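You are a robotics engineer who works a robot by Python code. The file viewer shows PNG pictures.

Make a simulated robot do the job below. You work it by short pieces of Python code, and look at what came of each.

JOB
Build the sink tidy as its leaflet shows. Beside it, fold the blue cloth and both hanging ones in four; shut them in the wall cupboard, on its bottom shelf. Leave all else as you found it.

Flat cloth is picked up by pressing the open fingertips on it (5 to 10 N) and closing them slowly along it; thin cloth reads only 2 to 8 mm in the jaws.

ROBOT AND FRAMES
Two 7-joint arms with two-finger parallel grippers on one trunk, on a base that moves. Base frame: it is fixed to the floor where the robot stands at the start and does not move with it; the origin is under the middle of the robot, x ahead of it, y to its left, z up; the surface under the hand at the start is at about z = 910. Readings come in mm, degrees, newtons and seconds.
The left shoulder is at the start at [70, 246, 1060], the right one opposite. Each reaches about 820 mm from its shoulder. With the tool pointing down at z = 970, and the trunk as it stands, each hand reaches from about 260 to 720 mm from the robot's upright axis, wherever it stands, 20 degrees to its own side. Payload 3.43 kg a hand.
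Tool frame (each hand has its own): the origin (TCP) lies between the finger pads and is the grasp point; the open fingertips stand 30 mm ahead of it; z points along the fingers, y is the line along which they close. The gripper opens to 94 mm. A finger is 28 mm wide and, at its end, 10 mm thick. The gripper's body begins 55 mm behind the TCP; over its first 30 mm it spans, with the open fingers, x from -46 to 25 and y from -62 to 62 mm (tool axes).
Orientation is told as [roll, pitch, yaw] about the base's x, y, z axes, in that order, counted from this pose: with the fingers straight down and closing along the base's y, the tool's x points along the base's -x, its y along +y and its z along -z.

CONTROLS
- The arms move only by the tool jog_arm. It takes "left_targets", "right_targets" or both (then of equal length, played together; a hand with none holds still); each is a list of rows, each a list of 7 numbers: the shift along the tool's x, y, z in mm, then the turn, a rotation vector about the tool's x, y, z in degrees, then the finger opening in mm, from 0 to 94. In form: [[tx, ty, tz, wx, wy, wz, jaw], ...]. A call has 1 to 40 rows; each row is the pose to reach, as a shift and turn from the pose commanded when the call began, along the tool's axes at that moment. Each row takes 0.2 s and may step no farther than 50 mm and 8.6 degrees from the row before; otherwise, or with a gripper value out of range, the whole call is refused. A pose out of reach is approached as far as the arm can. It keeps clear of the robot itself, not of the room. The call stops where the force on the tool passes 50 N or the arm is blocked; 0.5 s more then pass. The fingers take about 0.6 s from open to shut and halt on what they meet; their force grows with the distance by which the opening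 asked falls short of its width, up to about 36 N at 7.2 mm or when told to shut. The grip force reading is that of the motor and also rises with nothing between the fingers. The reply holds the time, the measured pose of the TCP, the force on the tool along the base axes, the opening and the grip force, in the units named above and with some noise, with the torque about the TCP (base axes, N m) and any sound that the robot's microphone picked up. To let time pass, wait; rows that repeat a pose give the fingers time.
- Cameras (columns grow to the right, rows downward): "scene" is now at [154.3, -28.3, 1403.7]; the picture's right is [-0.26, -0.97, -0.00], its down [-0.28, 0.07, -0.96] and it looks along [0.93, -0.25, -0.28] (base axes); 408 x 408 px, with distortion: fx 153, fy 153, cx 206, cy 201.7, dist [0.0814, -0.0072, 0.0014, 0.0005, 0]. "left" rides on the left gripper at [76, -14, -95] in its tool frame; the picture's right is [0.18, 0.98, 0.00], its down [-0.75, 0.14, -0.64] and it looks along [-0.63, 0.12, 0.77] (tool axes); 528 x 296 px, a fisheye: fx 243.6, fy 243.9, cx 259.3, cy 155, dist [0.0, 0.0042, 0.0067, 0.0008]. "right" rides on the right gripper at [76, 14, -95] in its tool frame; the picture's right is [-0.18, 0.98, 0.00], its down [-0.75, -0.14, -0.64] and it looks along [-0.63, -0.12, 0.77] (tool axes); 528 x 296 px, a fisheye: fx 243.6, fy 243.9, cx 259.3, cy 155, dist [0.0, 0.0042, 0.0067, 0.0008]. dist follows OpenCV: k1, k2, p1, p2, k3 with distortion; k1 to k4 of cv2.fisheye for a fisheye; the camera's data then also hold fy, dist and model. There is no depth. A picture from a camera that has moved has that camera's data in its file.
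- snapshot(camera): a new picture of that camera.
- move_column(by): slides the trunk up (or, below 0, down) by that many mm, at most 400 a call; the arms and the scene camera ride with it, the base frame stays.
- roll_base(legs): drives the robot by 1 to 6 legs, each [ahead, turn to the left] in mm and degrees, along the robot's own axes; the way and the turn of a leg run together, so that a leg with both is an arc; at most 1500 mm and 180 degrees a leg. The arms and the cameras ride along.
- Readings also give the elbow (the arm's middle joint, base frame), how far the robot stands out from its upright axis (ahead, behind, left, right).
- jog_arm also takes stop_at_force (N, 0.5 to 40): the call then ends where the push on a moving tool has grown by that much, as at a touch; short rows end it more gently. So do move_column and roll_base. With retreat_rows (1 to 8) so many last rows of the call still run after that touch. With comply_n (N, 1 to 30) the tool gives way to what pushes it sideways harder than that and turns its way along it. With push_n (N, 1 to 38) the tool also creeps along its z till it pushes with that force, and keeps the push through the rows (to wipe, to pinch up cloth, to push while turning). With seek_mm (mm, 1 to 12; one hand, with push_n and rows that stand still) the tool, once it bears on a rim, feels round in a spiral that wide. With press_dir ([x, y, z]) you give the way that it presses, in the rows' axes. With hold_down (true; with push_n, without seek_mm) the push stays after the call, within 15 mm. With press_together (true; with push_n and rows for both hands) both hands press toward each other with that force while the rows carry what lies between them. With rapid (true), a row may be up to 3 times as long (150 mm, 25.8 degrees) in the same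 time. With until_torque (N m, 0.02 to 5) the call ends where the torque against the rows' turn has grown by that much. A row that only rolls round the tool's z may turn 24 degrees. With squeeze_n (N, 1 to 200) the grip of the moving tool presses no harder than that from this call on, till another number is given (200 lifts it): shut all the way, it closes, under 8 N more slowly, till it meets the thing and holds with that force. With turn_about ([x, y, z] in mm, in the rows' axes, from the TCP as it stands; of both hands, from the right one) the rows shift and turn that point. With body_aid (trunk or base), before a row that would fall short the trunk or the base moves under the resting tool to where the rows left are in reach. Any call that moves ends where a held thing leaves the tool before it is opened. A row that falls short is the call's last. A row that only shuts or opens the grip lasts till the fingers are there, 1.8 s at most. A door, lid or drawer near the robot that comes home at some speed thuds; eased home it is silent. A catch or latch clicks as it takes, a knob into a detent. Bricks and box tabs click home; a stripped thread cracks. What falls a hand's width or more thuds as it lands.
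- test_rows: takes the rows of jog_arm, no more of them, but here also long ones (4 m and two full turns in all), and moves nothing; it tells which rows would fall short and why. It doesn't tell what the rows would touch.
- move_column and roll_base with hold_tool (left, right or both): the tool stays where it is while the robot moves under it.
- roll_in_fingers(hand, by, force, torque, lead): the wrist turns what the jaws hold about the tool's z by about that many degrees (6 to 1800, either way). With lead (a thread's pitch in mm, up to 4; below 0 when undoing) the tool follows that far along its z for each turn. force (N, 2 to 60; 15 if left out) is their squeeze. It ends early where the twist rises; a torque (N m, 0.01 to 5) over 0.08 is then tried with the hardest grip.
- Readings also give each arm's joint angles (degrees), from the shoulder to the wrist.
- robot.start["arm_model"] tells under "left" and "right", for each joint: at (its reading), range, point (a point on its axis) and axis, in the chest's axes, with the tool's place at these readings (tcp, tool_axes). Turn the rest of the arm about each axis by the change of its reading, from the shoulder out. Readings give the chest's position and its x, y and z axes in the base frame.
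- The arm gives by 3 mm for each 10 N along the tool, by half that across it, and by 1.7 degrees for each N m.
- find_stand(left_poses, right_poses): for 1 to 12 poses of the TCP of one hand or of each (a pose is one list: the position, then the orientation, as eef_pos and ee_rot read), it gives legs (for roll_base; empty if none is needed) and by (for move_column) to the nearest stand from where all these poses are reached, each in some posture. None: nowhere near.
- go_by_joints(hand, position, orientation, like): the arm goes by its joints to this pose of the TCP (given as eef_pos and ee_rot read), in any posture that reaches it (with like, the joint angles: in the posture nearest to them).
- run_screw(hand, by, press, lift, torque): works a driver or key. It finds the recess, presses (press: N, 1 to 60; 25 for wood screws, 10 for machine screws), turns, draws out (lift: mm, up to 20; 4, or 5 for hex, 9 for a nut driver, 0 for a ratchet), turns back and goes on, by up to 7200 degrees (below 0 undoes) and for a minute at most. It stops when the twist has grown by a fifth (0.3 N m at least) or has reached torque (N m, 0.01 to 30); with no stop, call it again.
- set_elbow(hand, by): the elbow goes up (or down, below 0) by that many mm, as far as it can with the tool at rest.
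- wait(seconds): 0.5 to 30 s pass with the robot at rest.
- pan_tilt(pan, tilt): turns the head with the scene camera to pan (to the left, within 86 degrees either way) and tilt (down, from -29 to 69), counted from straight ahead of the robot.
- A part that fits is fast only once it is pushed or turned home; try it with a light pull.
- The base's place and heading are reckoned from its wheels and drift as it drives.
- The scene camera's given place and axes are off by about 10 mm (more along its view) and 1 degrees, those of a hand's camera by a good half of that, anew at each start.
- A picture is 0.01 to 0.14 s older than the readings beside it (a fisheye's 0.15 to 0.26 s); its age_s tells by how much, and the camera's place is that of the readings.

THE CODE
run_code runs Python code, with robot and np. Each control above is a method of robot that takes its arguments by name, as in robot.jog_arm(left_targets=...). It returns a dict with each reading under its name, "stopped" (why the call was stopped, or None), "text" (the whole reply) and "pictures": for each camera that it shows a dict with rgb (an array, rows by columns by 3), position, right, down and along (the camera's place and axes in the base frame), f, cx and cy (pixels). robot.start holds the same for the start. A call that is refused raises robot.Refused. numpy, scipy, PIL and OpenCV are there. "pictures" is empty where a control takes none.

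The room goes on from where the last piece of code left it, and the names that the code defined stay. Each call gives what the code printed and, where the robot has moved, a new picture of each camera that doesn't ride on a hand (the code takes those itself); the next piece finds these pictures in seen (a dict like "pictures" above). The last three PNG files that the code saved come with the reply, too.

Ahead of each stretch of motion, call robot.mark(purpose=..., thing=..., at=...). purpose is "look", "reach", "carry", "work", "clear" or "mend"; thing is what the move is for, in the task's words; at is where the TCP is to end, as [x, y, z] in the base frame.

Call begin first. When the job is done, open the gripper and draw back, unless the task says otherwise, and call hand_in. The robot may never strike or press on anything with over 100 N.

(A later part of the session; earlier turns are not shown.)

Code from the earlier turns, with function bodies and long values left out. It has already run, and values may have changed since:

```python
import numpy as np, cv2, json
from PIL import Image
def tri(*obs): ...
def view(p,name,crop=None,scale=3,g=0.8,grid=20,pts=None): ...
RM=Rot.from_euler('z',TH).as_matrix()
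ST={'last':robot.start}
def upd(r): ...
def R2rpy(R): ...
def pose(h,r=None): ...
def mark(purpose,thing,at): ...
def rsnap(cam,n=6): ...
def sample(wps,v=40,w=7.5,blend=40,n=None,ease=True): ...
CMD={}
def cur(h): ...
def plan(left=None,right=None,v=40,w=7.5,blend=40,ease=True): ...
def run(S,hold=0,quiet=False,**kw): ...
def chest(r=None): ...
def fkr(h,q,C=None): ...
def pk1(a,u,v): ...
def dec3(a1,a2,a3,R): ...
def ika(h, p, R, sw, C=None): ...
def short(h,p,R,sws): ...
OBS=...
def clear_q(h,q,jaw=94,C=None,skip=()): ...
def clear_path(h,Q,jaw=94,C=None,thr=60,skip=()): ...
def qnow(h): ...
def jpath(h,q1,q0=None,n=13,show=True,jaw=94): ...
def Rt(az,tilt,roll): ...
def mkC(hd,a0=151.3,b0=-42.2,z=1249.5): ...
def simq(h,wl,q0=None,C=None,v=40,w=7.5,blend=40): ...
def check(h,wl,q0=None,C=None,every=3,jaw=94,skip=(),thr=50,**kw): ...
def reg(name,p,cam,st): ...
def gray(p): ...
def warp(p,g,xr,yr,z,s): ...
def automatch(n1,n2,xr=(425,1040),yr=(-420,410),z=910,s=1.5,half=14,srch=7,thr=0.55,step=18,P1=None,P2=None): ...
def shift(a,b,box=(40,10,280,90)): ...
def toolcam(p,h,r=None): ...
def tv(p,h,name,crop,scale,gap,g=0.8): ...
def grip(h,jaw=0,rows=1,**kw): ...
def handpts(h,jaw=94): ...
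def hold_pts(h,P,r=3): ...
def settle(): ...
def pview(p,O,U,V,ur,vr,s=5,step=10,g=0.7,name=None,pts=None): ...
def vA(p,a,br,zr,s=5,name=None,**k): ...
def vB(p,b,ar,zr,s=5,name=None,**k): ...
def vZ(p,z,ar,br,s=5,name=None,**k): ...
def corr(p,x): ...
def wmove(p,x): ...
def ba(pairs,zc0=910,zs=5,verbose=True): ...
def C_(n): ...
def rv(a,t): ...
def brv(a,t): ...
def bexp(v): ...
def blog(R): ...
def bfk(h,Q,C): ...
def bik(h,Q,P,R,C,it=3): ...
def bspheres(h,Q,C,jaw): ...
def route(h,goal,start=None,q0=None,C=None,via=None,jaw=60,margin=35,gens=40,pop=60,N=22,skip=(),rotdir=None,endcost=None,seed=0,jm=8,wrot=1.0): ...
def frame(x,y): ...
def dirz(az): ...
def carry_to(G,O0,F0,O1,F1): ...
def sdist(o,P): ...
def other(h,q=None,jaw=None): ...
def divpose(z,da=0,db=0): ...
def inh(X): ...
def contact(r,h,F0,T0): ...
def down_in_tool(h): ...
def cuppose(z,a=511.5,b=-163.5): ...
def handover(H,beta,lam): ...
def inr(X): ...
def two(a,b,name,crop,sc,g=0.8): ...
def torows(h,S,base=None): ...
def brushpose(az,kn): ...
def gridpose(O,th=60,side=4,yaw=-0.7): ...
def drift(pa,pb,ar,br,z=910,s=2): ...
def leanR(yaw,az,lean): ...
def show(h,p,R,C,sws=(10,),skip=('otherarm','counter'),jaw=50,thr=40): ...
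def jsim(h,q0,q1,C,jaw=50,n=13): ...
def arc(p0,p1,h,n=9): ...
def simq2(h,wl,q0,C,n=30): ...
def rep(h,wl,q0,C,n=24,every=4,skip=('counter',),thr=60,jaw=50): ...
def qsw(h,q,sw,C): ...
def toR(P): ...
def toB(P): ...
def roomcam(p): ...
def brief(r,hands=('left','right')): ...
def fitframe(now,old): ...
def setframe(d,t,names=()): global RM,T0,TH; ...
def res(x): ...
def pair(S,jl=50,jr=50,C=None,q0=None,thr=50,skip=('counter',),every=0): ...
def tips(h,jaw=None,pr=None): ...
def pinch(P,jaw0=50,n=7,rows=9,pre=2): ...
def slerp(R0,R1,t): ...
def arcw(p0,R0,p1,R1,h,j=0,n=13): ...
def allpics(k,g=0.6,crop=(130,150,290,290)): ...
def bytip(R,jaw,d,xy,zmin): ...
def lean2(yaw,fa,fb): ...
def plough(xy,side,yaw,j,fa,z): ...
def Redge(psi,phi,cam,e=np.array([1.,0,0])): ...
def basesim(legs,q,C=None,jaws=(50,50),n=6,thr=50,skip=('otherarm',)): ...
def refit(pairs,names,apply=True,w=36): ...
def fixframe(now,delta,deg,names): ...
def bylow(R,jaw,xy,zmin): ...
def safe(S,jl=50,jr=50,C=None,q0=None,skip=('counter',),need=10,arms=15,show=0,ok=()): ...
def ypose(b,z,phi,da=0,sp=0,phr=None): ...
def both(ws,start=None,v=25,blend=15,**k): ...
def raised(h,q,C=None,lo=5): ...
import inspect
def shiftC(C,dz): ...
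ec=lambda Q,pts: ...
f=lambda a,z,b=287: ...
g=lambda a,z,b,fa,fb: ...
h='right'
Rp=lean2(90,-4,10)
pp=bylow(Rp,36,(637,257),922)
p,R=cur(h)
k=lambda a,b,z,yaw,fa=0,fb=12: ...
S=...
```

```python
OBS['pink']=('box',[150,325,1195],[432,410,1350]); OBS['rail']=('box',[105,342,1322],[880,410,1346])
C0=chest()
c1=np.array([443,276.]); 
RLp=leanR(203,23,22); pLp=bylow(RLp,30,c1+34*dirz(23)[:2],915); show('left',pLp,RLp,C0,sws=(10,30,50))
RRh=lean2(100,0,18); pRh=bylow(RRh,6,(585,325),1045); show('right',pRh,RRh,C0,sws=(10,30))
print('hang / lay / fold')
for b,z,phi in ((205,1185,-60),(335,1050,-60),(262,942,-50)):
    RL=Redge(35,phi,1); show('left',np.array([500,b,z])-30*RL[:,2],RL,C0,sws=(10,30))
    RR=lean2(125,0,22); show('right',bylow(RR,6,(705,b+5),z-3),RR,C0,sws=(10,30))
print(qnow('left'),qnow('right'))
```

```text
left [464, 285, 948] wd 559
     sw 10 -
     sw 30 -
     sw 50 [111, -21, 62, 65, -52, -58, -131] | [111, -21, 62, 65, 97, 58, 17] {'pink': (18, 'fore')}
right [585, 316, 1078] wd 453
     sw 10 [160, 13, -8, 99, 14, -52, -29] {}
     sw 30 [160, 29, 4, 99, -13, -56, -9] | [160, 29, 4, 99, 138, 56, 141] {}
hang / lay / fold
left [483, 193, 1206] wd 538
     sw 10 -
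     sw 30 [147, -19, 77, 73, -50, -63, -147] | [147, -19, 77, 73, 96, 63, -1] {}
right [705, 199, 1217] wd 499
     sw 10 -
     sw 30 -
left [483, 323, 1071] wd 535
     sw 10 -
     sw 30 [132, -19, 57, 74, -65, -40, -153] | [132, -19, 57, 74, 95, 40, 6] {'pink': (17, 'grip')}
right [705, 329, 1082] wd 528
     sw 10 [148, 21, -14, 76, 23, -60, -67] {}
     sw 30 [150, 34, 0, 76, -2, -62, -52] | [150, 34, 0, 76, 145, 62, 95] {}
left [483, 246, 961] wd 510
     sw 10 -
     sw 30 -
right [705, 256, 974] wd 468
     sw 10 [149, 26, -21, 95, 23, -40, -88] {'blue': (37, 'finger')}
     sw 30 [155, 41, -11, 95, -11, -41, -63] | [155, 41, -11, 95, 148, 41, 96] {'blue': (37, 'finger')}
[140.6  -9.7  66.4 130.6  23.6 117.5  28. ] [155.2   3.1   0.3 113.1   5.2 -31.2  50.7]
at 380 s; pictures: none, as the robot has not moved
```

```python
def holdq(h,q,legs,n=10):
    c,A=chest(); c=c.copy(); hd=np.degrees(np.arctan2(A[1,0],A[0,0])); p,R=fkr(h,q,chest())[:2]; qq=np.array(q,float)[None]
    for ahead,turn in legs:
        for i in range(n):
            c[:2]+=ahead/n*dirz(hd+turn/n/2)[:2]; hd+=turn/n; Ci=mkC(hd,*c)
            for _ in range(2): qq,e=bik(h,qq,p[None],R[None],Ci)
    return qq[0],Ci
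def y2(b,z,phi,yaw=125,fb=22,aL=500,aR=705,psi=35,db=5):
    RL=Redge(psi,phi,1); RR=lean2(yaw,0,fb)
    return (np.array([aL,b,z])-30*RL[:,2],RL,0),(bylow(RR,6,(aR,b+db),z-3),RR,0)
for turn in (-20,-26):
    print('=== turn',turn)
    qr,C1=holdq('right',qnow('right'),[[0,turn]]); ql=np.array(qnow('left')); basesim([[0,turn]],{'left':ql,'right':qr})
    X,r1,_,_=bspheres('left',ql[None],C1,30); Y,r2,_,_=bspheres('right',qr[None],C1,6); print('apart',(np.linalg.norm(X[0][:,None]-Y[0][None],axis=2)-r1[:,None]-r2[None]).min(),np.round(qr))
    show('left',pLp,RLp,C1,sws=(10,30,50))
    for b,z,phi in ((205,1185,-50),(335,1050,-40),(262,942,-50)):
        l,r_=y2(b,z,phi); show('left',l[0],l[1],C1,sws=(10,30)); show('right',r_[0],r_[1],C1,sws=(10,30))
```

```text
=== turn -20
base ends [  83.  -88. 1147.] 50 {'left': [345.0, 183.0, 1060.0], 'right': [493.0, 310.0, 986.0]} {('right', 'leftwall'): (-55, 'grip'), ('right', 'pink'): (-44, 'fore'), ('right', 'counter'): (40, 'finger')}
apart 35.8340297888262 [143. -10.  18.  90.   8. -42.  54.]
left [464, 285, 948] wd 479
     sw 10 [138, -16, 31, 91, -20, -30, -145] | [138, -16, 31, 91, 145, 30, 20] {'pink': (31, 'fore')}
     sw 30 [129, -4, 43, 91, -49, -41, -123] | [129, -4, 43, 91, 110, 41, 36] {'pink': (-7, 'fore'), 'rail': (4, 'upper')}
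     sw 50 [117, 6, 56, 91, -65, -55, -112] | [117, 6, 56, 91, 86, 55, 39] {'leftwall': (21, 'upper'), 'pink': (-49, 'fore'), 'rail': (-1, 'upper')}
left [483, 189, 1204] wd 470
     sw 10 [163, -10, 58, 94, -50, -58, -135] | [163, -10, 58, 94, 99, 58, 13] {}
     sw 30 [149, -3, 70, 94, -62, -74, -126] | [149, -3, 70, 94, 76, 74, 13] {}
right [705, 199, 1217] wd 560
     sw 10 [152, 11, -1, 64, 32, -85, -59] | [152, 11, -1, 64, 163, 85, 72] {'cupboard': (-31, 'wrist')}
     sw 30 [150, 22, 16, 64, 12, -86, -48] | [150, 22, 16, 64, 142, 86, 82] {'cupboard': (-31, 'wrist')}
left [483, 316, 1066] wd 442
     sw 10 [149, -14, 40, 102, -92, -45, -112] | [149, -14, 40, 102, 64, 45, 45] {}
     sw 30 [137, -2, 50, 102, -97, -62, -113] | [137, -2, 50, 102, 50, 62, 33] {'pink': (18, 'fore'), 'rail': (22, 'upper')}
right [705, 329, 1082] wd 605
     sw 10 [123, 5, 9, 42, 26, -76, -55] | [123, 5, 9, 42, 163, 76, 82] {}
     sw 30 [120, 12, 28, 42, 4, -77, -48] | [120, 12, 28, 42, 141, 77, 89] {}
left [483, 246, 961] wd 441
     sw 10 -
     sw 30 [129, -12, 49, 102, -101, -60, -96] | [129, -12, 49, 102, 47, 60, 51] {'pink': (22, 'upper'), 'rail': (40, 'upper')}
right [705, 256, 974] wd 541
     sw 10 [129, 11, 4, 72, 22, -49, -75] {'blue': (37, 'finger')}
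     sw 30 [126, 23, 21, 72, -6, -51, -59] | [126, 23, 21, 72, 147, 51, 95] {'blue': (37, 'finger')}
=== turn -26
base ends [  83.  -88. 1147.] 44 {'left': [372.0, 154.0, 1060.0], 'right': [493.0, 310.0, 986.0]} {('right', 'leftwall'): (-76, 'grip'), ('right', 'pink'): (-46, 'fore'), ('right', 'counter'): (40, 'finger')}
apart 46.43883907609606 [139. -15.  22.  82.   9. -46.  55.]
left [464, 285, 948] wd 454
     sw 10 [141, -11, 28, 98, -25, -27, -141] | [141, -11, 28, 98, 141, 27, 26] {'pink': (28, 'fore')}
     sw 30 [132, 3, 39, 98, -54, -39, -117] | [132, 3, 39, 98, 106, 39, 43] {'pink': (-23, 'upper'), 'rail': (-11, 'upper')}
     sw 50 [120, 14, 53, 98, -68, -55, -106] | [120, 14, 53, 98, 82, 55, 44] {'leftwall': (3, 'upper'), 'pink': (-59, 'fore'), 'rail': (-12, 'upper')}
left [483, 189, 1204] wd 451
     sw 10 [165, -5, 55, 99, -51, -60, -132] | [165, -5, 55, 99, 97, 60, 16] {}
     sw 30 [151, 3, 67, 99, -62, -76, -122] | [151, 3, 67, 99, 75, 76, 15] {}
right [705, 199, 1217] wd 582
     sw 10 [144, 7, 6, 55, 33, -89, -56] | [144, 7, 6, 55, 161, 89, 72] {'cupboard': (-31, 'wrist')}
     sw 30 [142, 16, 24, 55, 13, -90, -47] | [142, 16, 24, 55, 140, 90, 80] {'cupboard': (-31, 'wrist')}
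left [483, 316, 1066] wd 417
     sw 10 [151, -9, 37, 108, -94, -47, -107] | [151, -9, 37, 108, 62, 47, 48] {}
     sw 30 [140, 4, 46, 108, -97, -64, -109] | [140, 4, 46, 108, 48, 64, 36] {'pink': (6, 'fore'), 'rail': (9, 'upper')}
right [705, 329, 1082] wd 630
     sw 10 -
     sw 30 -
left [483, 246, 961] wd 418
     sw 10 [142, -19, 38, 108, -99, -46, -88] | [142, -19, 38, 108, 57, 46, 68] {}
     sw 30 [131, -7, 46, 108, -101, -63, -92] | [131, -7, 46, 108, 45, 63, 54] {'pink': (9, 'upper'), 'rail': (26, 'upper')}
right [705, 256, 974] wd 567
     sw 10 [123, 5, 9, 62, 22, -54, -72] {'blue': (37, 'finger')}
     sw 30 [120, 15, 26, 62, -4, -55, -58] | [120, 15, 26, 62, 147, 55, 92] {'blue': (37, 'finger')}
at 380 s; pictures: none, as the robot has not moved
```

```python
mark('mend','yellow cloth',pose('right')[0])
r=robot.roll_base(legs=[[0,-26]],hold_tool='right'); upd(r); CMD['left']=CMD['right']=None; brief(r,('left','right'))
allpics(108,crop=(130,150,290,290))
for c in ((470,380),(470,200),(520,190),(450,230)):
    print(c,drift(C_('r107'),C_('r108'),(c[0]-32,c[0]+32),(c[1]-32,c[1]+32)))
for c in ((520,100),(470,60)):
    print(c,drift(C_('s87'),C_('s108'),(c[0]-60,c[0]+60),(c[1]-60,c[1]+60)))
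```

```text
t 384.4 stopped: None
  left p [ 370.7  156.1 1059.9] rpy [-75.5  10.9 142.3] F [-3.   1.4 -1.1] T [0.01, -0.28, -0.45] gap 29.8 gf 0.1 elb [ 147.  214. 1357.] q [140. -10.  66. 130.  24. 118.  28.]
  right p [490.  313.7 986. ] rpy [ 11.  -10.4  27.5] F [-0.8 -0.2  0.7] T [-0.01, -0.11, -0.01] gap 4.6 gf 24.1 elb [ 390.  -11. 1338.] q [139. -15.  22.  82.   8. -46.  56.]
  base [ 84.3 -90.1] hd 44.6 chest z 1148.1
(470, 380) (4.5, -4.5, 0.95)
(470, 200) (0.5, -4.0, 0.96)
(520, 190) (-0.5, -5.0, 0.97)
(450, 230) (2.5, -3.5, 0.99)
(520, 100) (1.0, -7.5, 0.3)
(470, 60) (1.0, -7.5, 0.19)
at 384 s; pictures: scene, a.png, b.png, c.png
```

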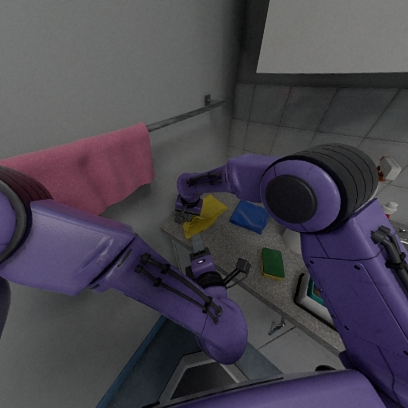

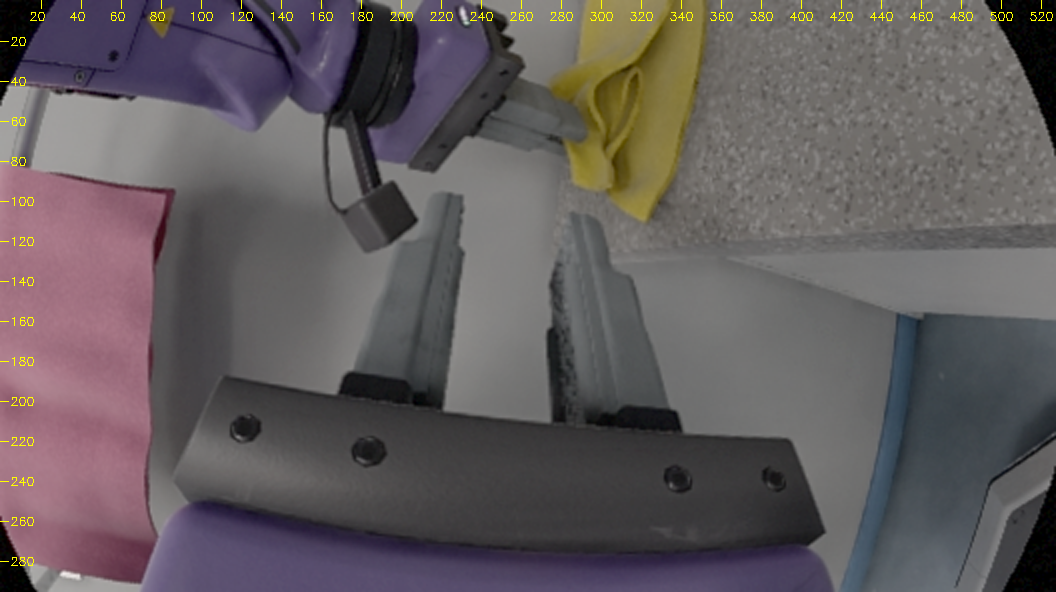

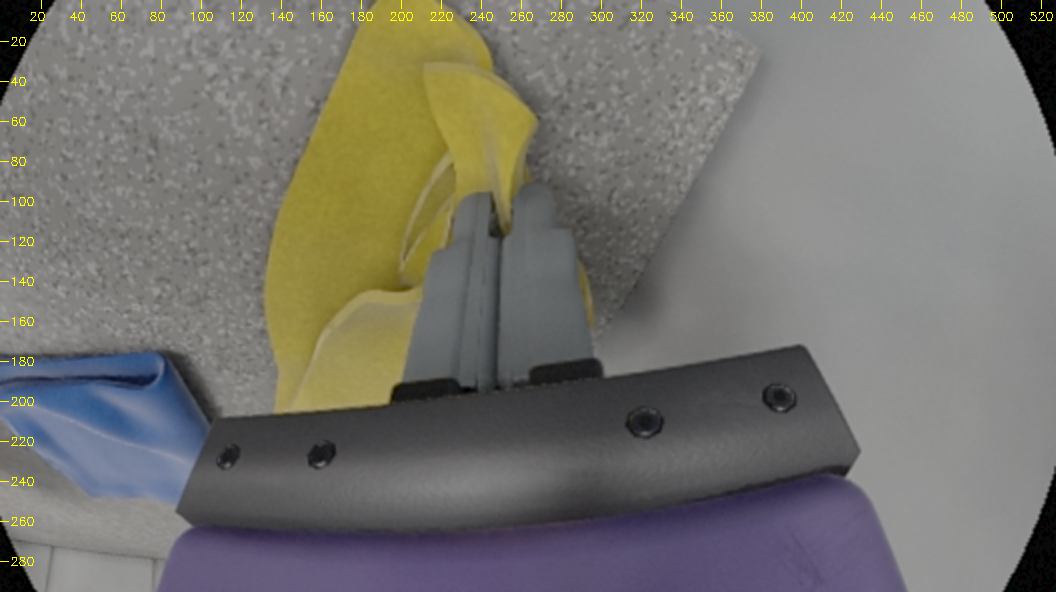

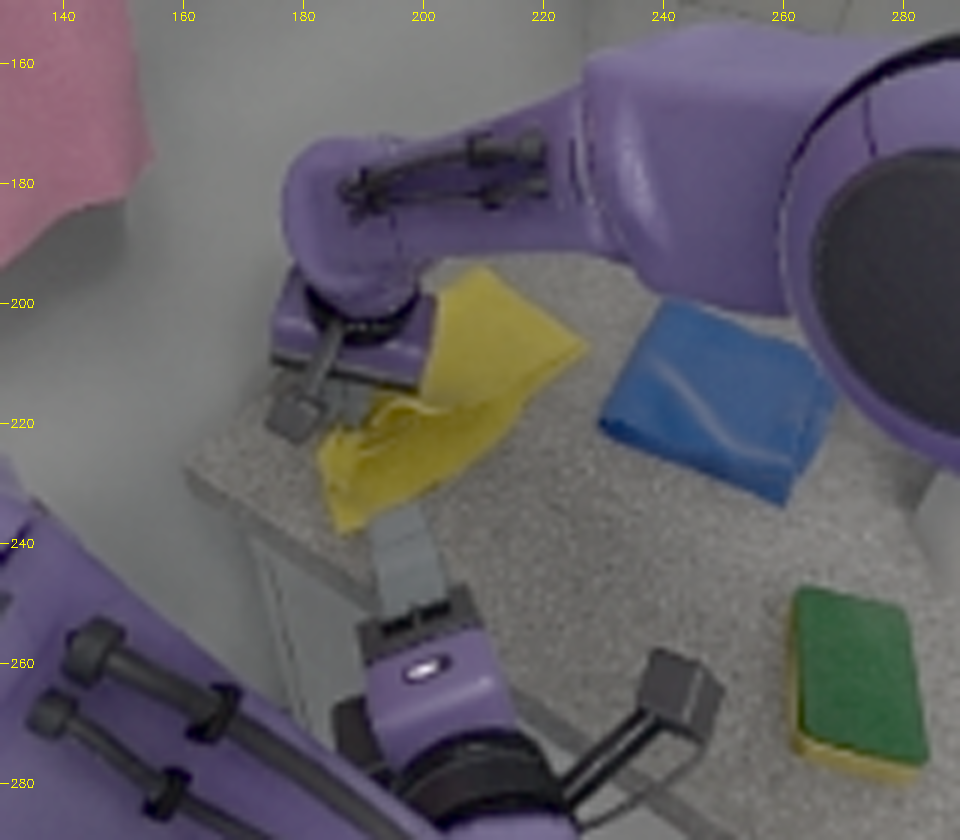

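```python
fixframe([(470,380),(470,200),(520,190),(450,230)],[(4.5,-4.5),(0.5,-4),(-0.5,-5),(2.5,-3.5)],-0.8,['l108','r108','s108'])
h='right'
S=plan(right=[k(520,300,1020,30,6,18),k(540,250,1150,35,12,24),k(535,215,1235,38,18,26)],v=35,blend=30)
if safe(S,show=3):
    r=run(S); allpics(109,crop=(110,100,310,300))
```

```text
res [[-0.9, 0.3], [0.6, -0.1], [1.4, 0.2], [-1.0, -0.4]]
    2 [ 517.  287. 1062.] [148, -8, 23, 87, 7, -49, 52] elb [ 389.  -59. 1377.]
    5 [ 530.  252. 1151.] [161, -2, 23, 92, 6, -53, 49] elb [ 374. -119. 1412.]
    8 [ 529.  215. 1240.] [168, 11, 32, 93, -9, -64, 60] elb [ 392. -187. 1423.]
right 11 rows, end q [168, 16, 37, 93, -14, -70, 65] elb [ 403. -206. 1421.] err 0.000 {'pink': (36, 'wrist', 0)}
  arms apart 41 at 0
   every row is in reach
t 387.1 stopped: None
  right p [ 527.3  202.5 1270.2] rpy [ 10.5 -28.5  35. ] F [-0.2 -0.2  0.8] T [-0.02, 0.1, -0.09] gap 4.6 gf 24.0 elb [ 393. -203. 1424.] q [170.  14.  34.  92. -11. -70.  63.]
  base [ 81.3 -88.9] hd 43.9 chest z 1147.7
at 391 s; pictures: scene, a.png, b.png, c.png
```

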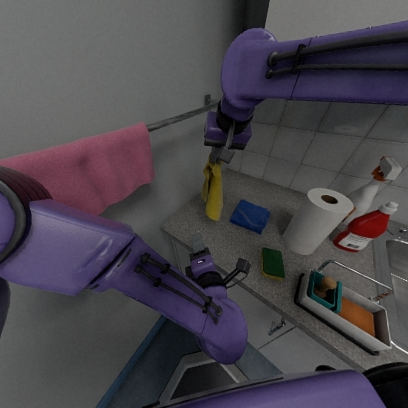

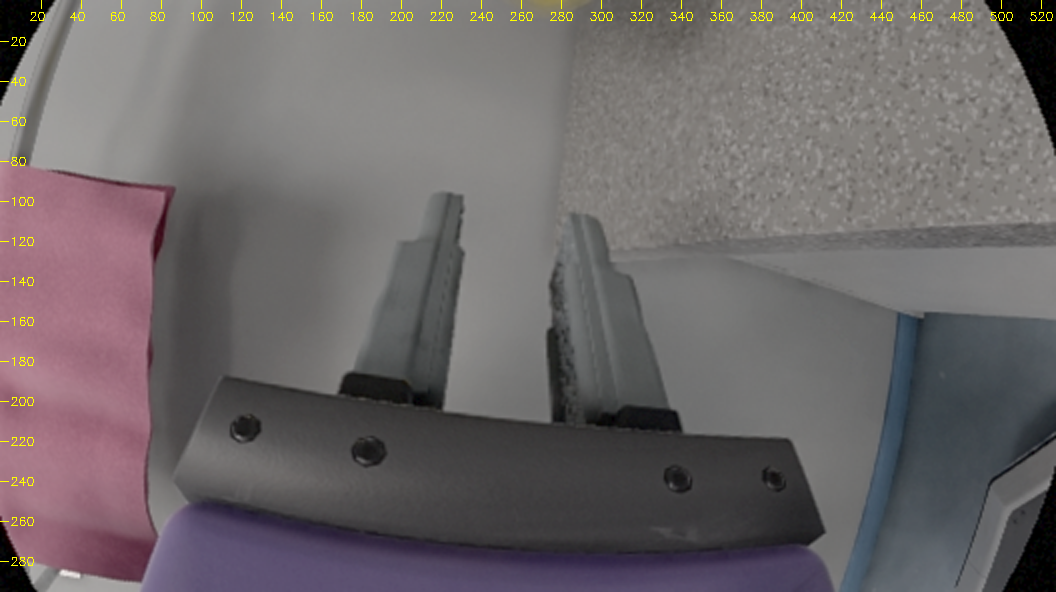

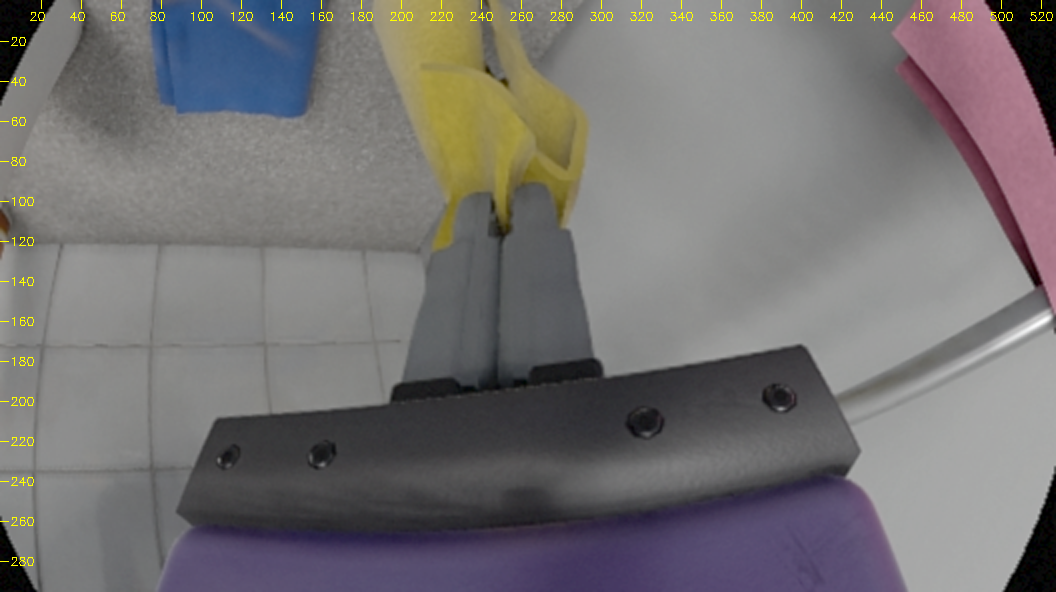

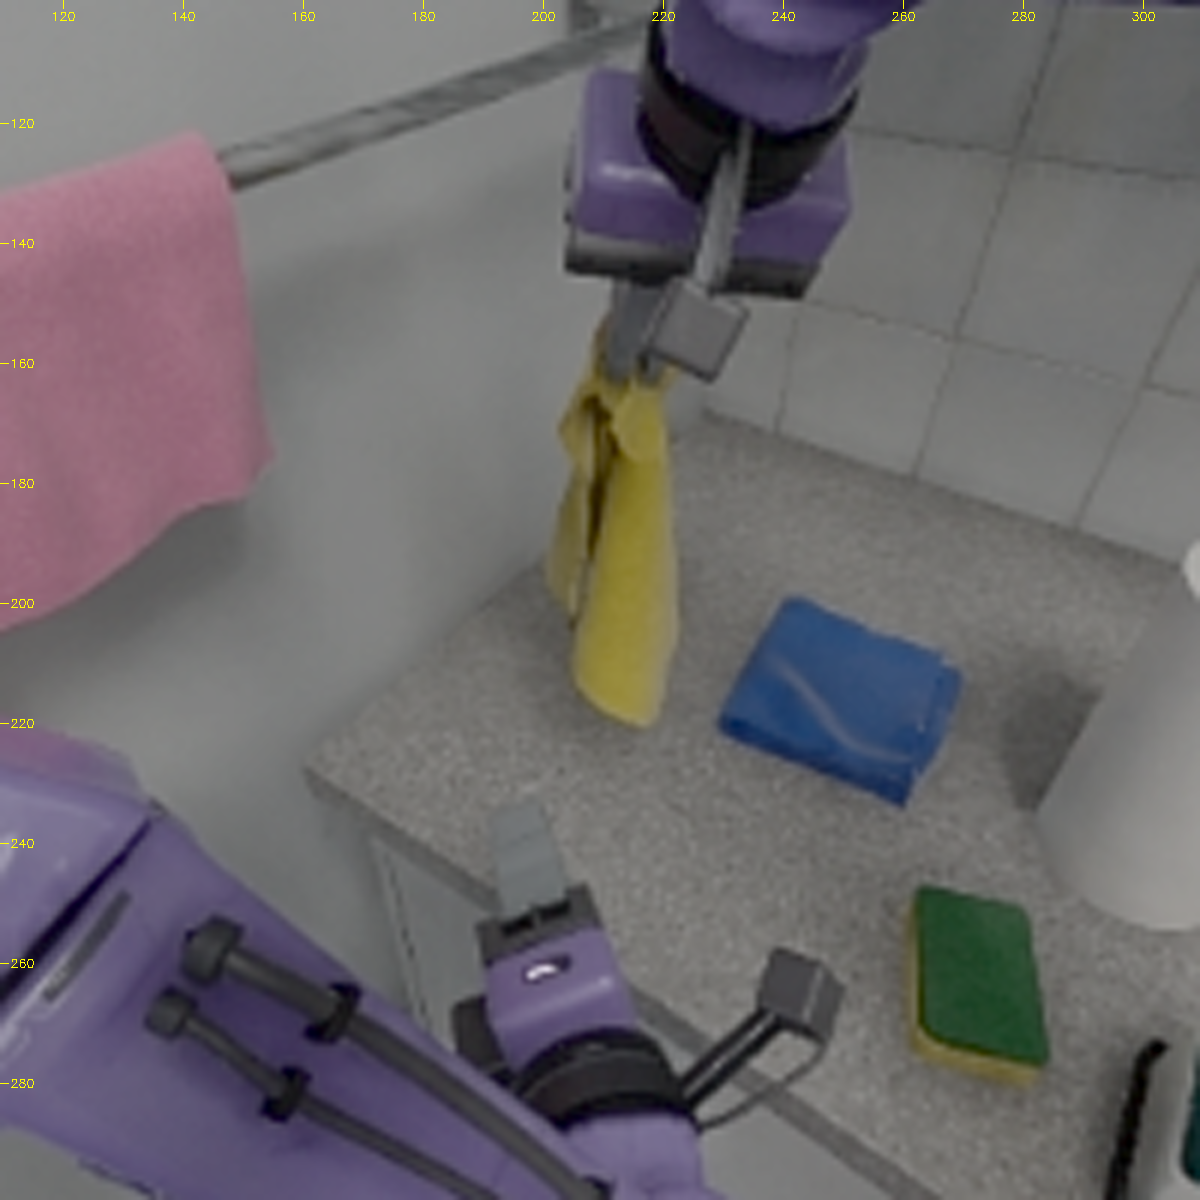

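```python
allpics(110,crop=(110,100,310,300))
reg('s110',rsnap('scene',20),'scene',110)
view(C_('s110'),'a.png',crop=(185,145,240,230),scale=14,g=0.8,grid=10)
view(C_('r110'),'b.png',crop=(160,0,330,140),scale=7,g=0.9,grid=10)
view(C_('l110'),'c.png',crop=(200,0,360,60),scale=6,g=0.8,grid=10)
```

```text
at 391 s; pictures: a.png, b.png, c.png
```

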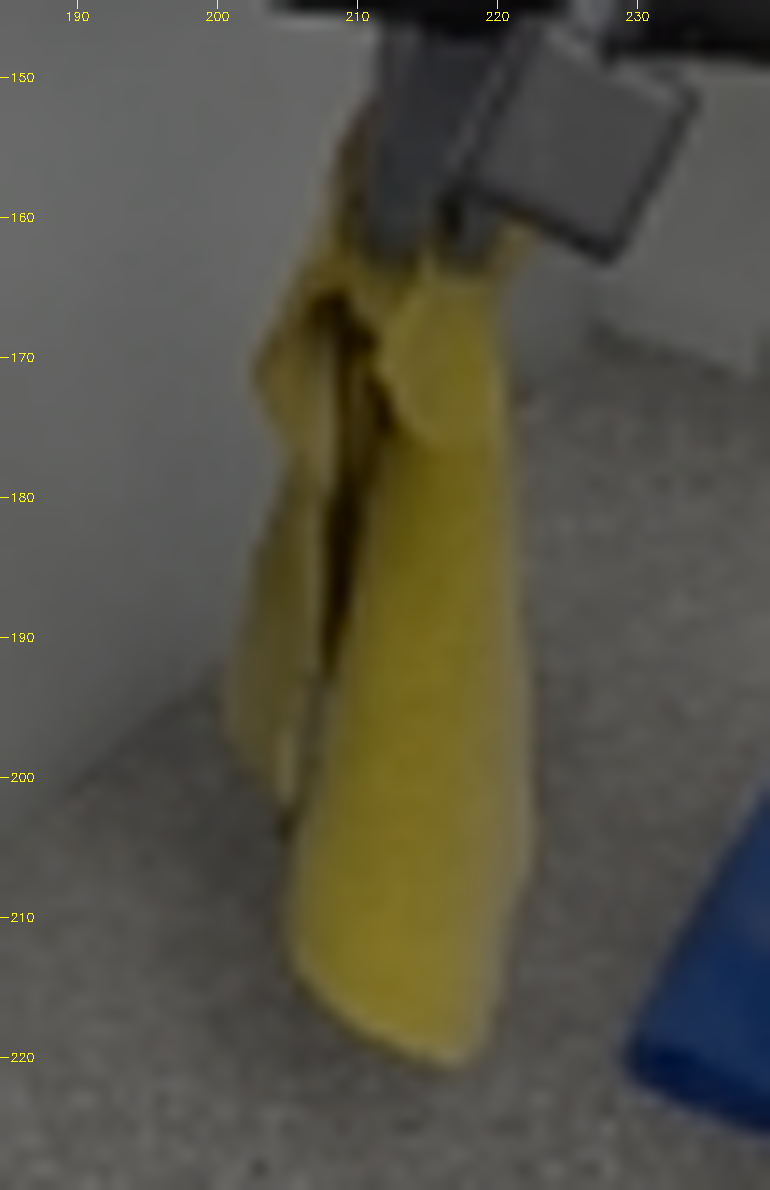

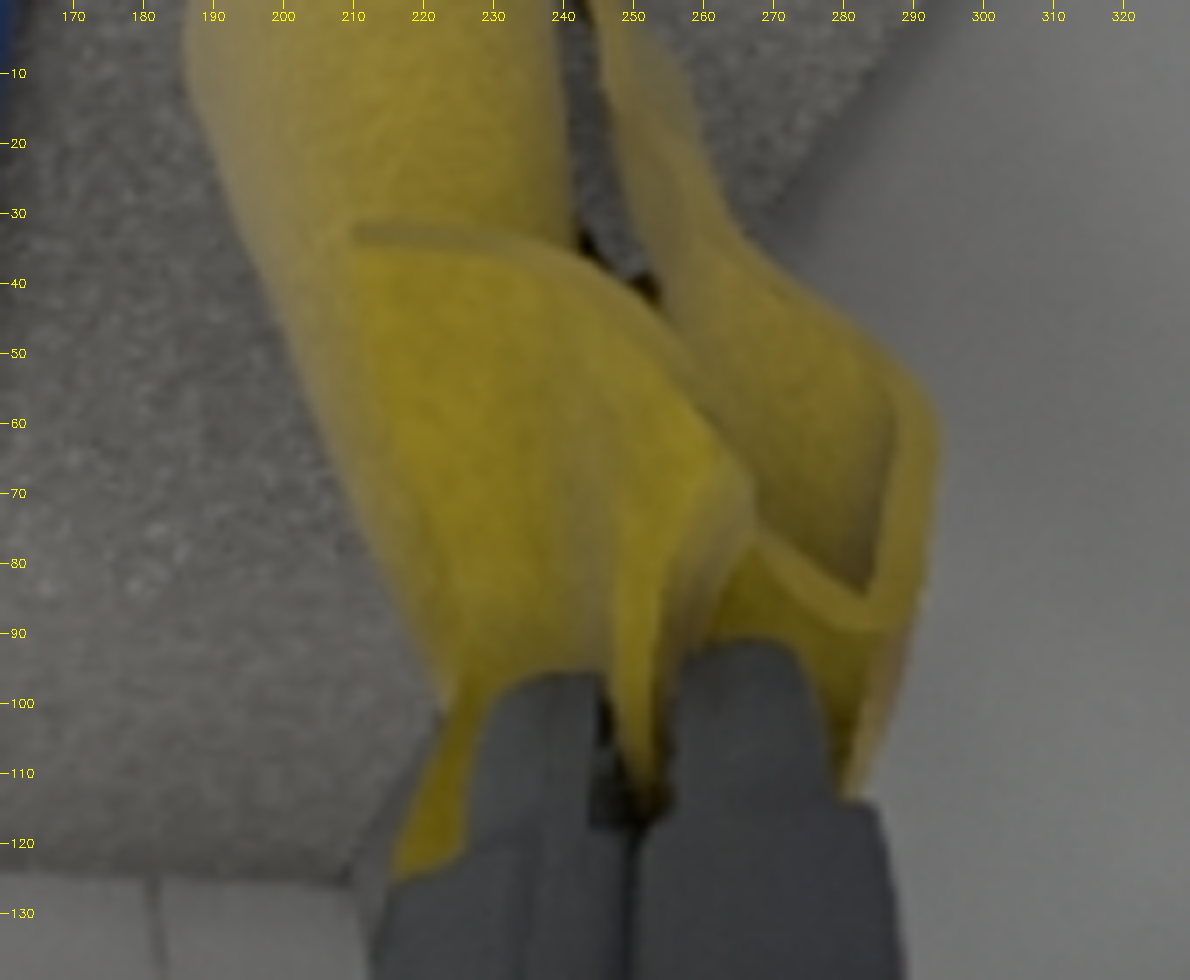

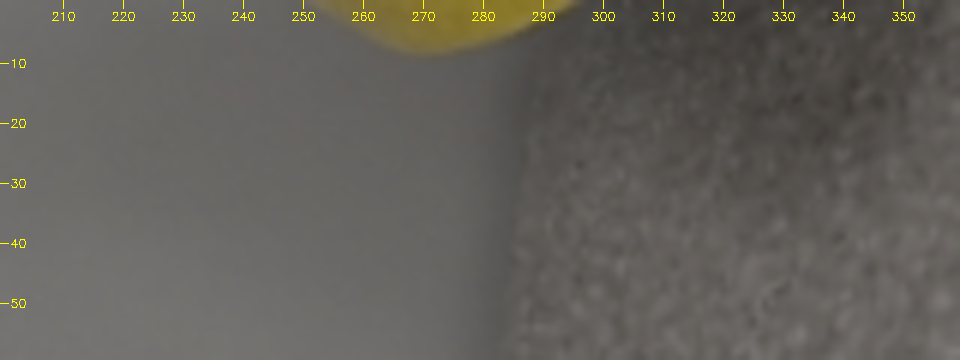

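```python
def Rup(az,el,roll=0):
    """tool z toward az/el, camera on top; roll>0 takes the camera to the right"""
    z=np.cos(np.radians(el))*dirz(az)+np.array([0,0,np.sin(np.radians(el))]); y=np.cross(z,[0,0,1.]); y/=np.linalg.norm(y); x=np.cross(y,z)
    return rv(z,np.radians(roll))@np.stack([x,y,z],1)
print(np.round(Rup(0,0),2),np.linalg.det(Rup(0,0)),np.round(Rup(0,0,90)[:,0],2))
RL=Rup(12,-10); pL=np.array([415,215,1030.]); show('left',pL,RL,chest(),sws=(10,30,50))
S=plan(left=[(pL,RL,44)],v=30,w=8)
print(safe(S,show=3))
```

```text
[[ 0.  0.  1.]
 [ 0. -1.  0.]
 [ 1.  0.  0.]] 1.0 [ 0. -1.  0.]
left [415, 215, 1030] wd 287
     sw 10 [149, -9, 33, 137, -154, -80, 13] | [149, -9, 33, 137, -20, 80, 147] {}
     sw 30 [138, 7, 38, 137, -157, -81, -6] | [138, 7, 38, 137, -23, 81, 128] {'pink': (-2, 'upper'), 'rail': (-13, 'upper')}
     sw 50 [125, 21, 45, 137, -160, -80, -25] | [125, 21, 45, 137, -26, 80, 109] {'leftwall': (-14, 'upper'), 'pink': (-19, 'fore'), 'rail': (-12, 'upper')}
    2 [ 382.  168. 1053.] [133, 1, 64, 135, 13, 111, 42] elb [ 134.  275. 1338.]
    5 [ 394.  186. 1044.] [125, 14, 61, 138, -1, 101, 59] elb [ 106.  340. 1300.]
    8 [ 407.  203. 1036.] [114, 27, 59, 139, -17, 88, 76] elb [  68.  391. 1245.]
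    11 [ 415.  215. 1030.] [107, 34, 59, 137, -28, 79, 90] elb [  41.  413. 1206.]
left 12 rows, end q [107, 34, 59, 137, -28, 79, 90] elb [  41.  413. 1206.] err 0.000 {'leftwall': (-60, 'upper', 11), 'pink': (-24, 'upper', 4), 'rail': (-36, 'upper', 5)}
  arms apart 148 at 5
   every row is in reach
False
at 391 s; pictures: scene
```

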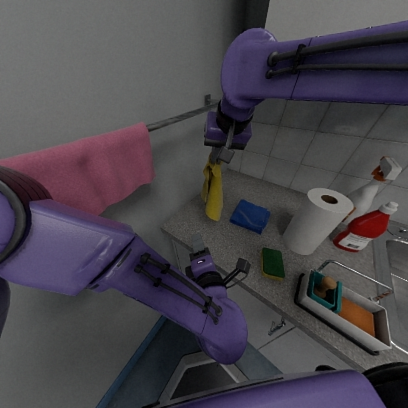

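```python
other('right')
def endc(bmax=215):
    def f(Q,pts):
        pts=np.asarray(pts); e=pts[:,3] if pts.shape[0]==len(Q) else pts[3]
        return (np.maximum(e[:,1]-bmax,0)/15)**2
    return f
X_=bspheres('left',np.array(qnow('left'))[None],chest(),30); print(np.shape(X_[3]))
for az,el,p in ((30,-30,(440,185,1050)),(35,-30,(450,170,1050)),(25,-35,(445,150,1060))):
    R=Rup(az,el); show('left',p,R,chest(),sws=(10,30))
    for q0 in (np.array(qnow('left')),raised('left',np.array(qnow('left')),lo=8)):
        st=(pose('left')[0],pose('left')[1],30)
        safe({'left':sample([st,(np.array(p,float),R,44)],30,8,20)},q0={'left':q0})
```

```text
(1, 7, 3)
left [440, 185, 1050] wd 339
     sw 10 [159, -10, 50, 126, -108, -51, -26] | [159, -10, 50, 126, 45, 51, 127] {}
     sw 30 [144, 2, 56, 126, -107, -68, -33] | [144, 2, 56, 126, 36, 68, 110] {'pink': (29, 'upper'), 'rail': (33, 'upper')}
  raised left 8 [162, -19, 65, 131, 49, 91, 48] [ 111.  115. 1396.]
left 11 rows, end q [107, 18, 78, 126, 8, 101, 73] elb [ 115.  373. 1227.] err 0.000 {'leftwall': (-20, 'upper', 10), 'pink': (-50, 'fore', 8), 'rail': (-22, 'upper', 5)}
  arms apart 105 at 7
left 11 rows, end q [134, 8, 61, 126, 29, 77, 100] elb [ 108.  299. 1341.] err 0.000 {'pink': (-9, 'upper', 10), 'rail': (-15, 'upper', 10)}
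  arms apart 105 at 7
left [450, 170, 1050] wd 361
     sw 10 [158, -13, 53, 121, -97, -56, -28] | [158, -13, 53, 121, 53, 56, 122] {}
     sw 30 [143, -3, 59, 121, -98, -74, -31] | [143, -3, 59, 121, 41, 74, 108] {'pink': (34, 'upper')}
  raised left 8 [162, -19, 65, 131, 49, 91, 48] [ 111.  115. 1396.]
left 12 rows, end q [109, 11, 78, 121, 8, 107, 74] elb [ 142.  349. 1234.] err 0.000 {'leftwall': (4, 'upper', 11), 'pink': (-54, 'upper', 8), 'rail': (-12, 'upper', 6)}
  arms apart 103 at 9
left 12 rows, end q [135, 1, 63, 121, 34, 82, 100] elb [ 129.  274. 1343.] err 0.000 {'pink': (-3, 'upper', 11), 'rail': (10, 'upper', 11)}
  arms apart 103 at 9
left [445, 150, 1060] wd 349
     sw 10 [161, -9, 54, 124, -101, -43, -39] | [161, -9, 54, 124, 56, 43, 119] {}
     sw 30 [146, 2, 60, 124, -100, -61, -43] | [146, 2, 60, 124, 47, 61, 104] {'pink': (39, 'upper')}
  raised left 8 [162, -19, 65, 131, 49, 91, 48] [ 111.  115. 1396.]
left 11 rows, end q [105, 15, 84, 124, 15, 99, 67] elb [ 128.  365. 1221.] err 0.000 {'leftwall': (-12, 'upper', 10), 'pink': (-55, 'fore', 10), 'rail': (-18, 'upper', 5)}
  arms apart 89 at 8
left 11 rows, end q [133, 8, 67, 124, 38, 74, 92] elb [ 110.  301. 1337.] err 0.000 {'pink': (-12, 'upper', 10), 'rail': (-17, 'upper', 10)}
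  arms apart 89 at 8
at 391 s; pictures: none, as the robot has not moved
```

```python
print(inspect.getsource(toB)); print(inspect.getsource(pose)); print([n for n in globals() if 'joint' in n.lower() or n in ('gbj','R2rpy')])
RL=Rup(30,-25); pL=np.array([435,190,1060.])
qs=ika('left',pL,RL,8,chest()); print([np.round(q).tolist() for q in qs])
qt=[q for q in qs if q[5]>0 and abs(q[2])<120][0]; jsim('left',qnow('left'),qt,chest(),30)
```

```text
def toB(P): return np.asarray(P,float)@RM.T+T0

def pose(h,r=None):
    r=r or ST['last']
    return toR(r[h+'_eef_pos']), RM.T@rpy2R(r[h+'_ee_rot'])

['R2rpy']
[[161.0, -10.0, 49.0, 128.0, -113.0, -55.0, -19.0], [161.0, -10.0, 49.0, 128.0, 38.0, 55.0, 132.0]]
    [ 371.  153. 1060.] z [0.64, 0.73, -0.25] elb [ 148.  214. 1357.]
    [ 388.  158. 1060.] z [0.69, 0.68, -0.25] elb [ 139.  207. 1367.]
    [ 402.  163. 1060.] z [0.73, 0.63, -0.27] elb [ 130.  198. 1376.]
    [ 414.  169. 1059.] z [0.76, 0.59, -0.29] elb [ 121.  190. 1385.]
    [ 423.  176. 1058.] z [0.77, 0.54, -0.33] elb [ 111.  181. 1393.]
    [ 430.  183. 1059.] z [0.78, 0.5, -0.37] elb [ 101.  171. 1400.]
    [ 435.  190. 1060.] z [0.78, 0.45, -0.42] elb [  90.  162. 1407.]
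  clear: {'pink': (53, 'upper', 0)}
at 391 s; pictures: none, as the robot has not moved
```

```python
def gbj(h,p,R,like):
    r=robot.go_by_joints(hand=h,position=[float(x) for x in toB(p)],orientation=[float(x) for x in R2rpy(RM@R)],like=[float(x) for x in like]); upd(r); CMD[h]=None; brief(r,(h,)); return r
print(np.round(R2rpy(RM@pose('left')[1]),1),ST['last']['left_ee_rot'])
mark('mend','yellow cloth',pL)
r=gbj('left',pL,RL,qt)
allpics(111,crop=(160,130,260,270))
```

```text
[-75.5  10.9 130.2] [-75.5, 10.9, 130.2]
t 393.3 stopped: None
  left p [ 435.1  190.6 1059.8] rpy [   0.2   65.  -149.7] F [-2.5  1.6 -1.5] T [-0.07, -0.38, -0.35] gap 29.8 gf 0.1 elb [  94.  192. 1401.] q [156.  -6.  51. 128.  36.  61. 126.]
  base [ 81.3 -88.9] hd 43.9 chest z 1148.1
at 393 s; pictures: scene, a.png, b.png, c.png
```

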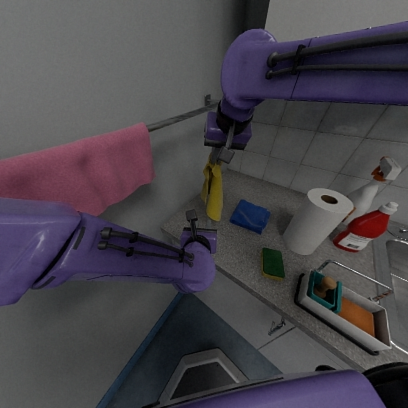

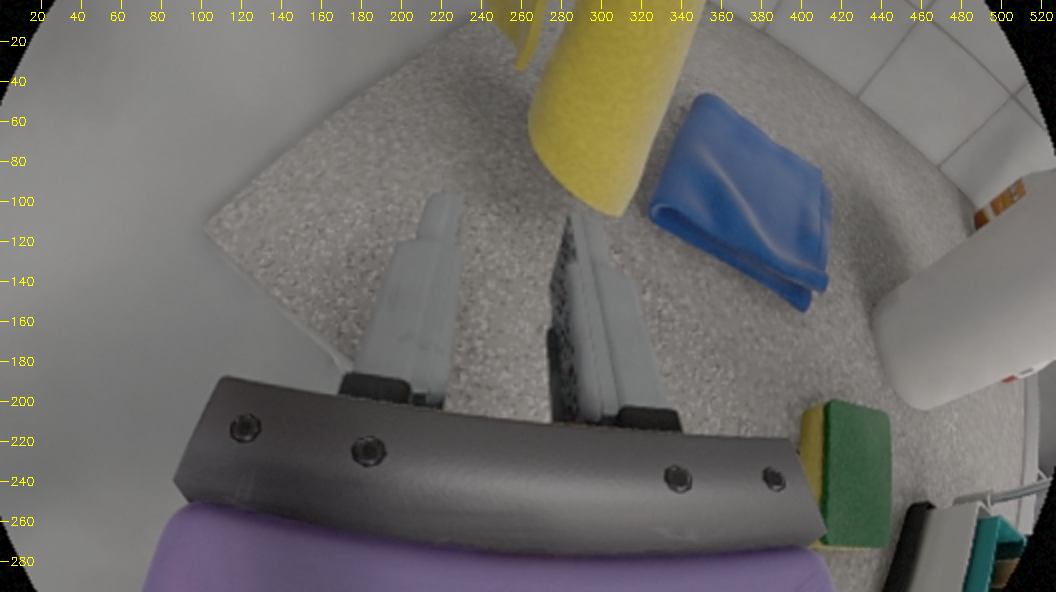

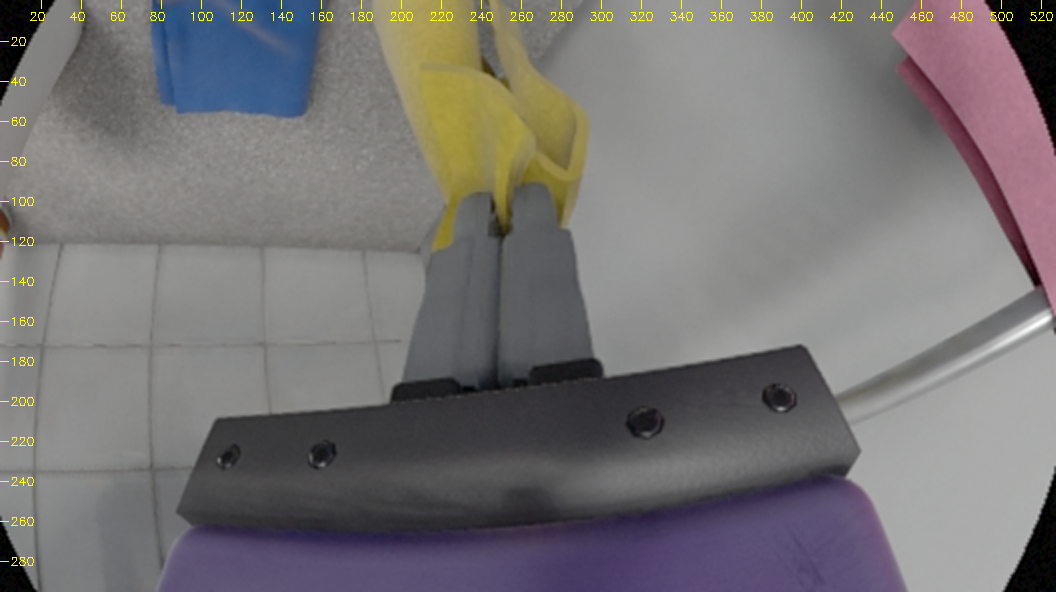

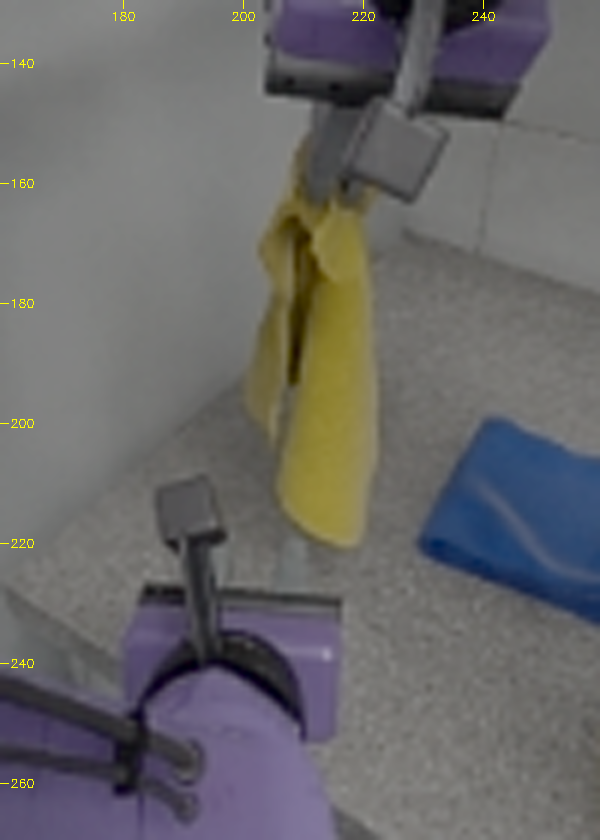

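```python
L,Sc,Rc=C_('l111'),C_('s110'),C_('r111')
view(L,'a.png',crop=(225,0,365,120),scale=9,g=0.9,grid=10)
print(L['position'],Sc['position'])
for a,b in (((261,34.5),(205,204)),((309,107),(217,221)),((264,62),(205.3,211)),((243,5),(200.5,197))):
    print(tri((L,a),(Sc,b)))
print(tips('right').mean(0))
```

```text
[ 382.1  174.8 1171.1] [ 193.1   -6.1 1459.3]
(array([ 554.7,  262.4, 1028.2]), [[-0.9, -1.3], [0.2, 0.3]])
(array([ 523. ,  184.9, 1009. ]), [[-0.4, 1.5], [0.1, -0.4]])
(array([ 517.6,  235.1, 1035.2]), [[-0.3, -1.5], [0.1, 0.3]])
(array([ 571.2,  297.6, 1038.1]), [[-0.6, -0.4], [0.2, 0.1]])
[ 535.6  215.4 1243.9]
at 393 s; pictures: a.png
```

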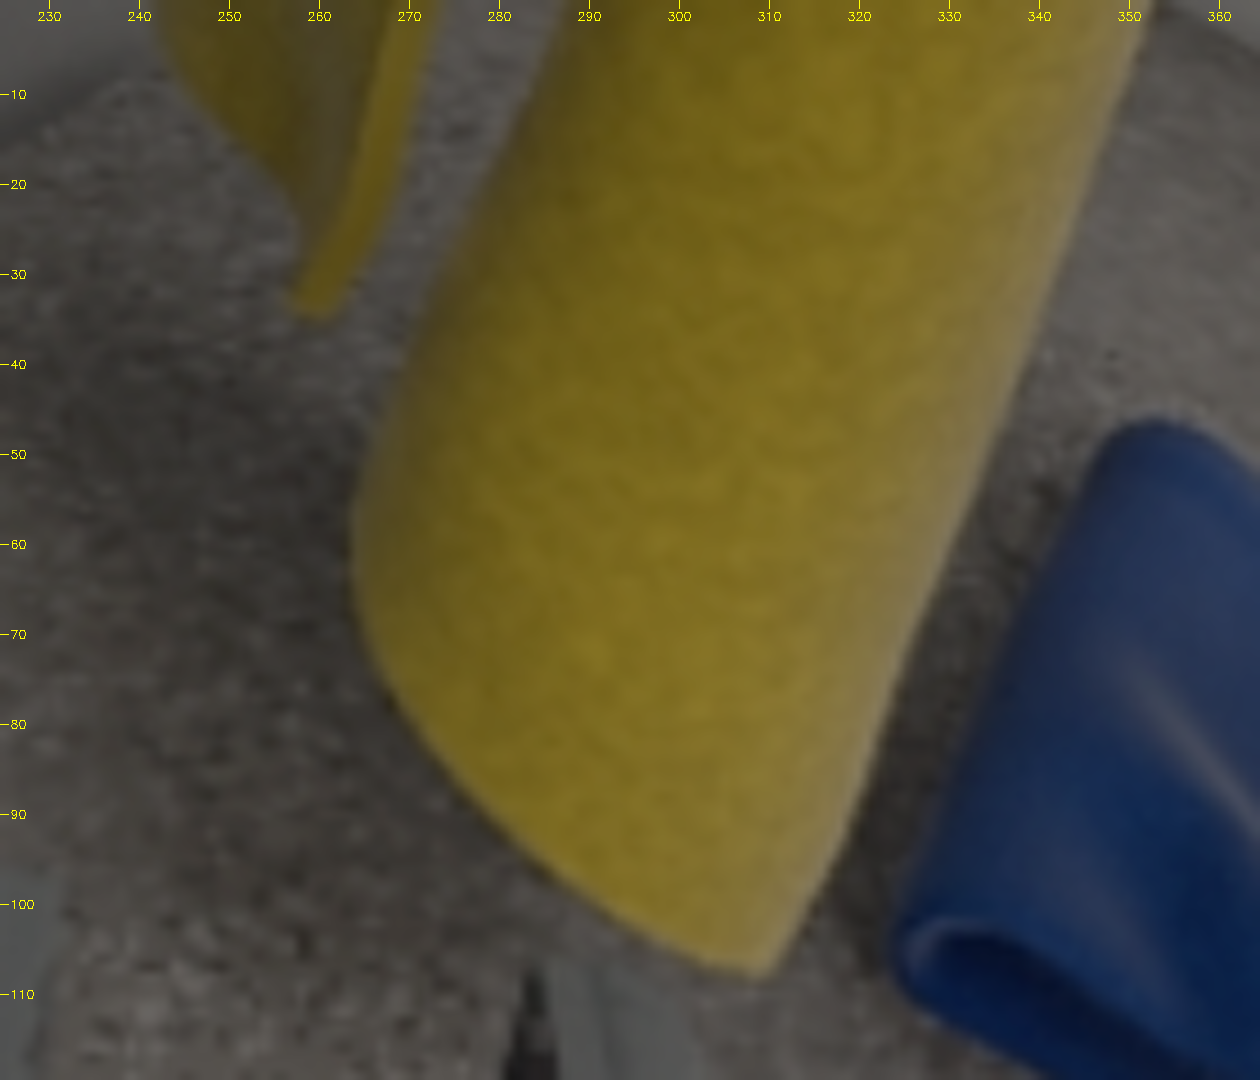

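```python
RL=Rup(22,-25); tipT=np.array([555,264,1066.])+[-1,4,0]
pA=tipT-RL[:,2]*(30+22)
S=plan(left=[(pA-RL[:,2]*35,RL,30),(pA,RL,30)],v=25,blend=15)
if safe(S,ok=('otherarm',)):
    r=run(S); allpics(112,crop=(160,130,260,270))
    view(C_('l112'),'b.png',crop=(190,0,365,170),scale=6,g=0.9,grid=10)
```

```text
left 7 rows, end q [148, 0, 43, 113, 30, 42, 120] elb [  98.  244. 1382.] err 0.000 {'pink': (36, 'fore', 6)}
  arms apart 43 at 6
   every row is in reach
t 395.3 stopped: None
  left p [ 510.2  249.7 1087.9] rpy [  -0.1   64.9 -157.9] F [-2.5  0.5 -0.3] T [-0.07, -0.26, -0.19] gap 29.8 gf 0.0 elb [  97.  259. 1375.] q [145.   2.  45. 113.  31.  45. 115.]
  base [ 81.3 -88.9] hd 43.9 chest z 1148.4
at 397 s; pictures: scene, a.png, c.png, b.png
```

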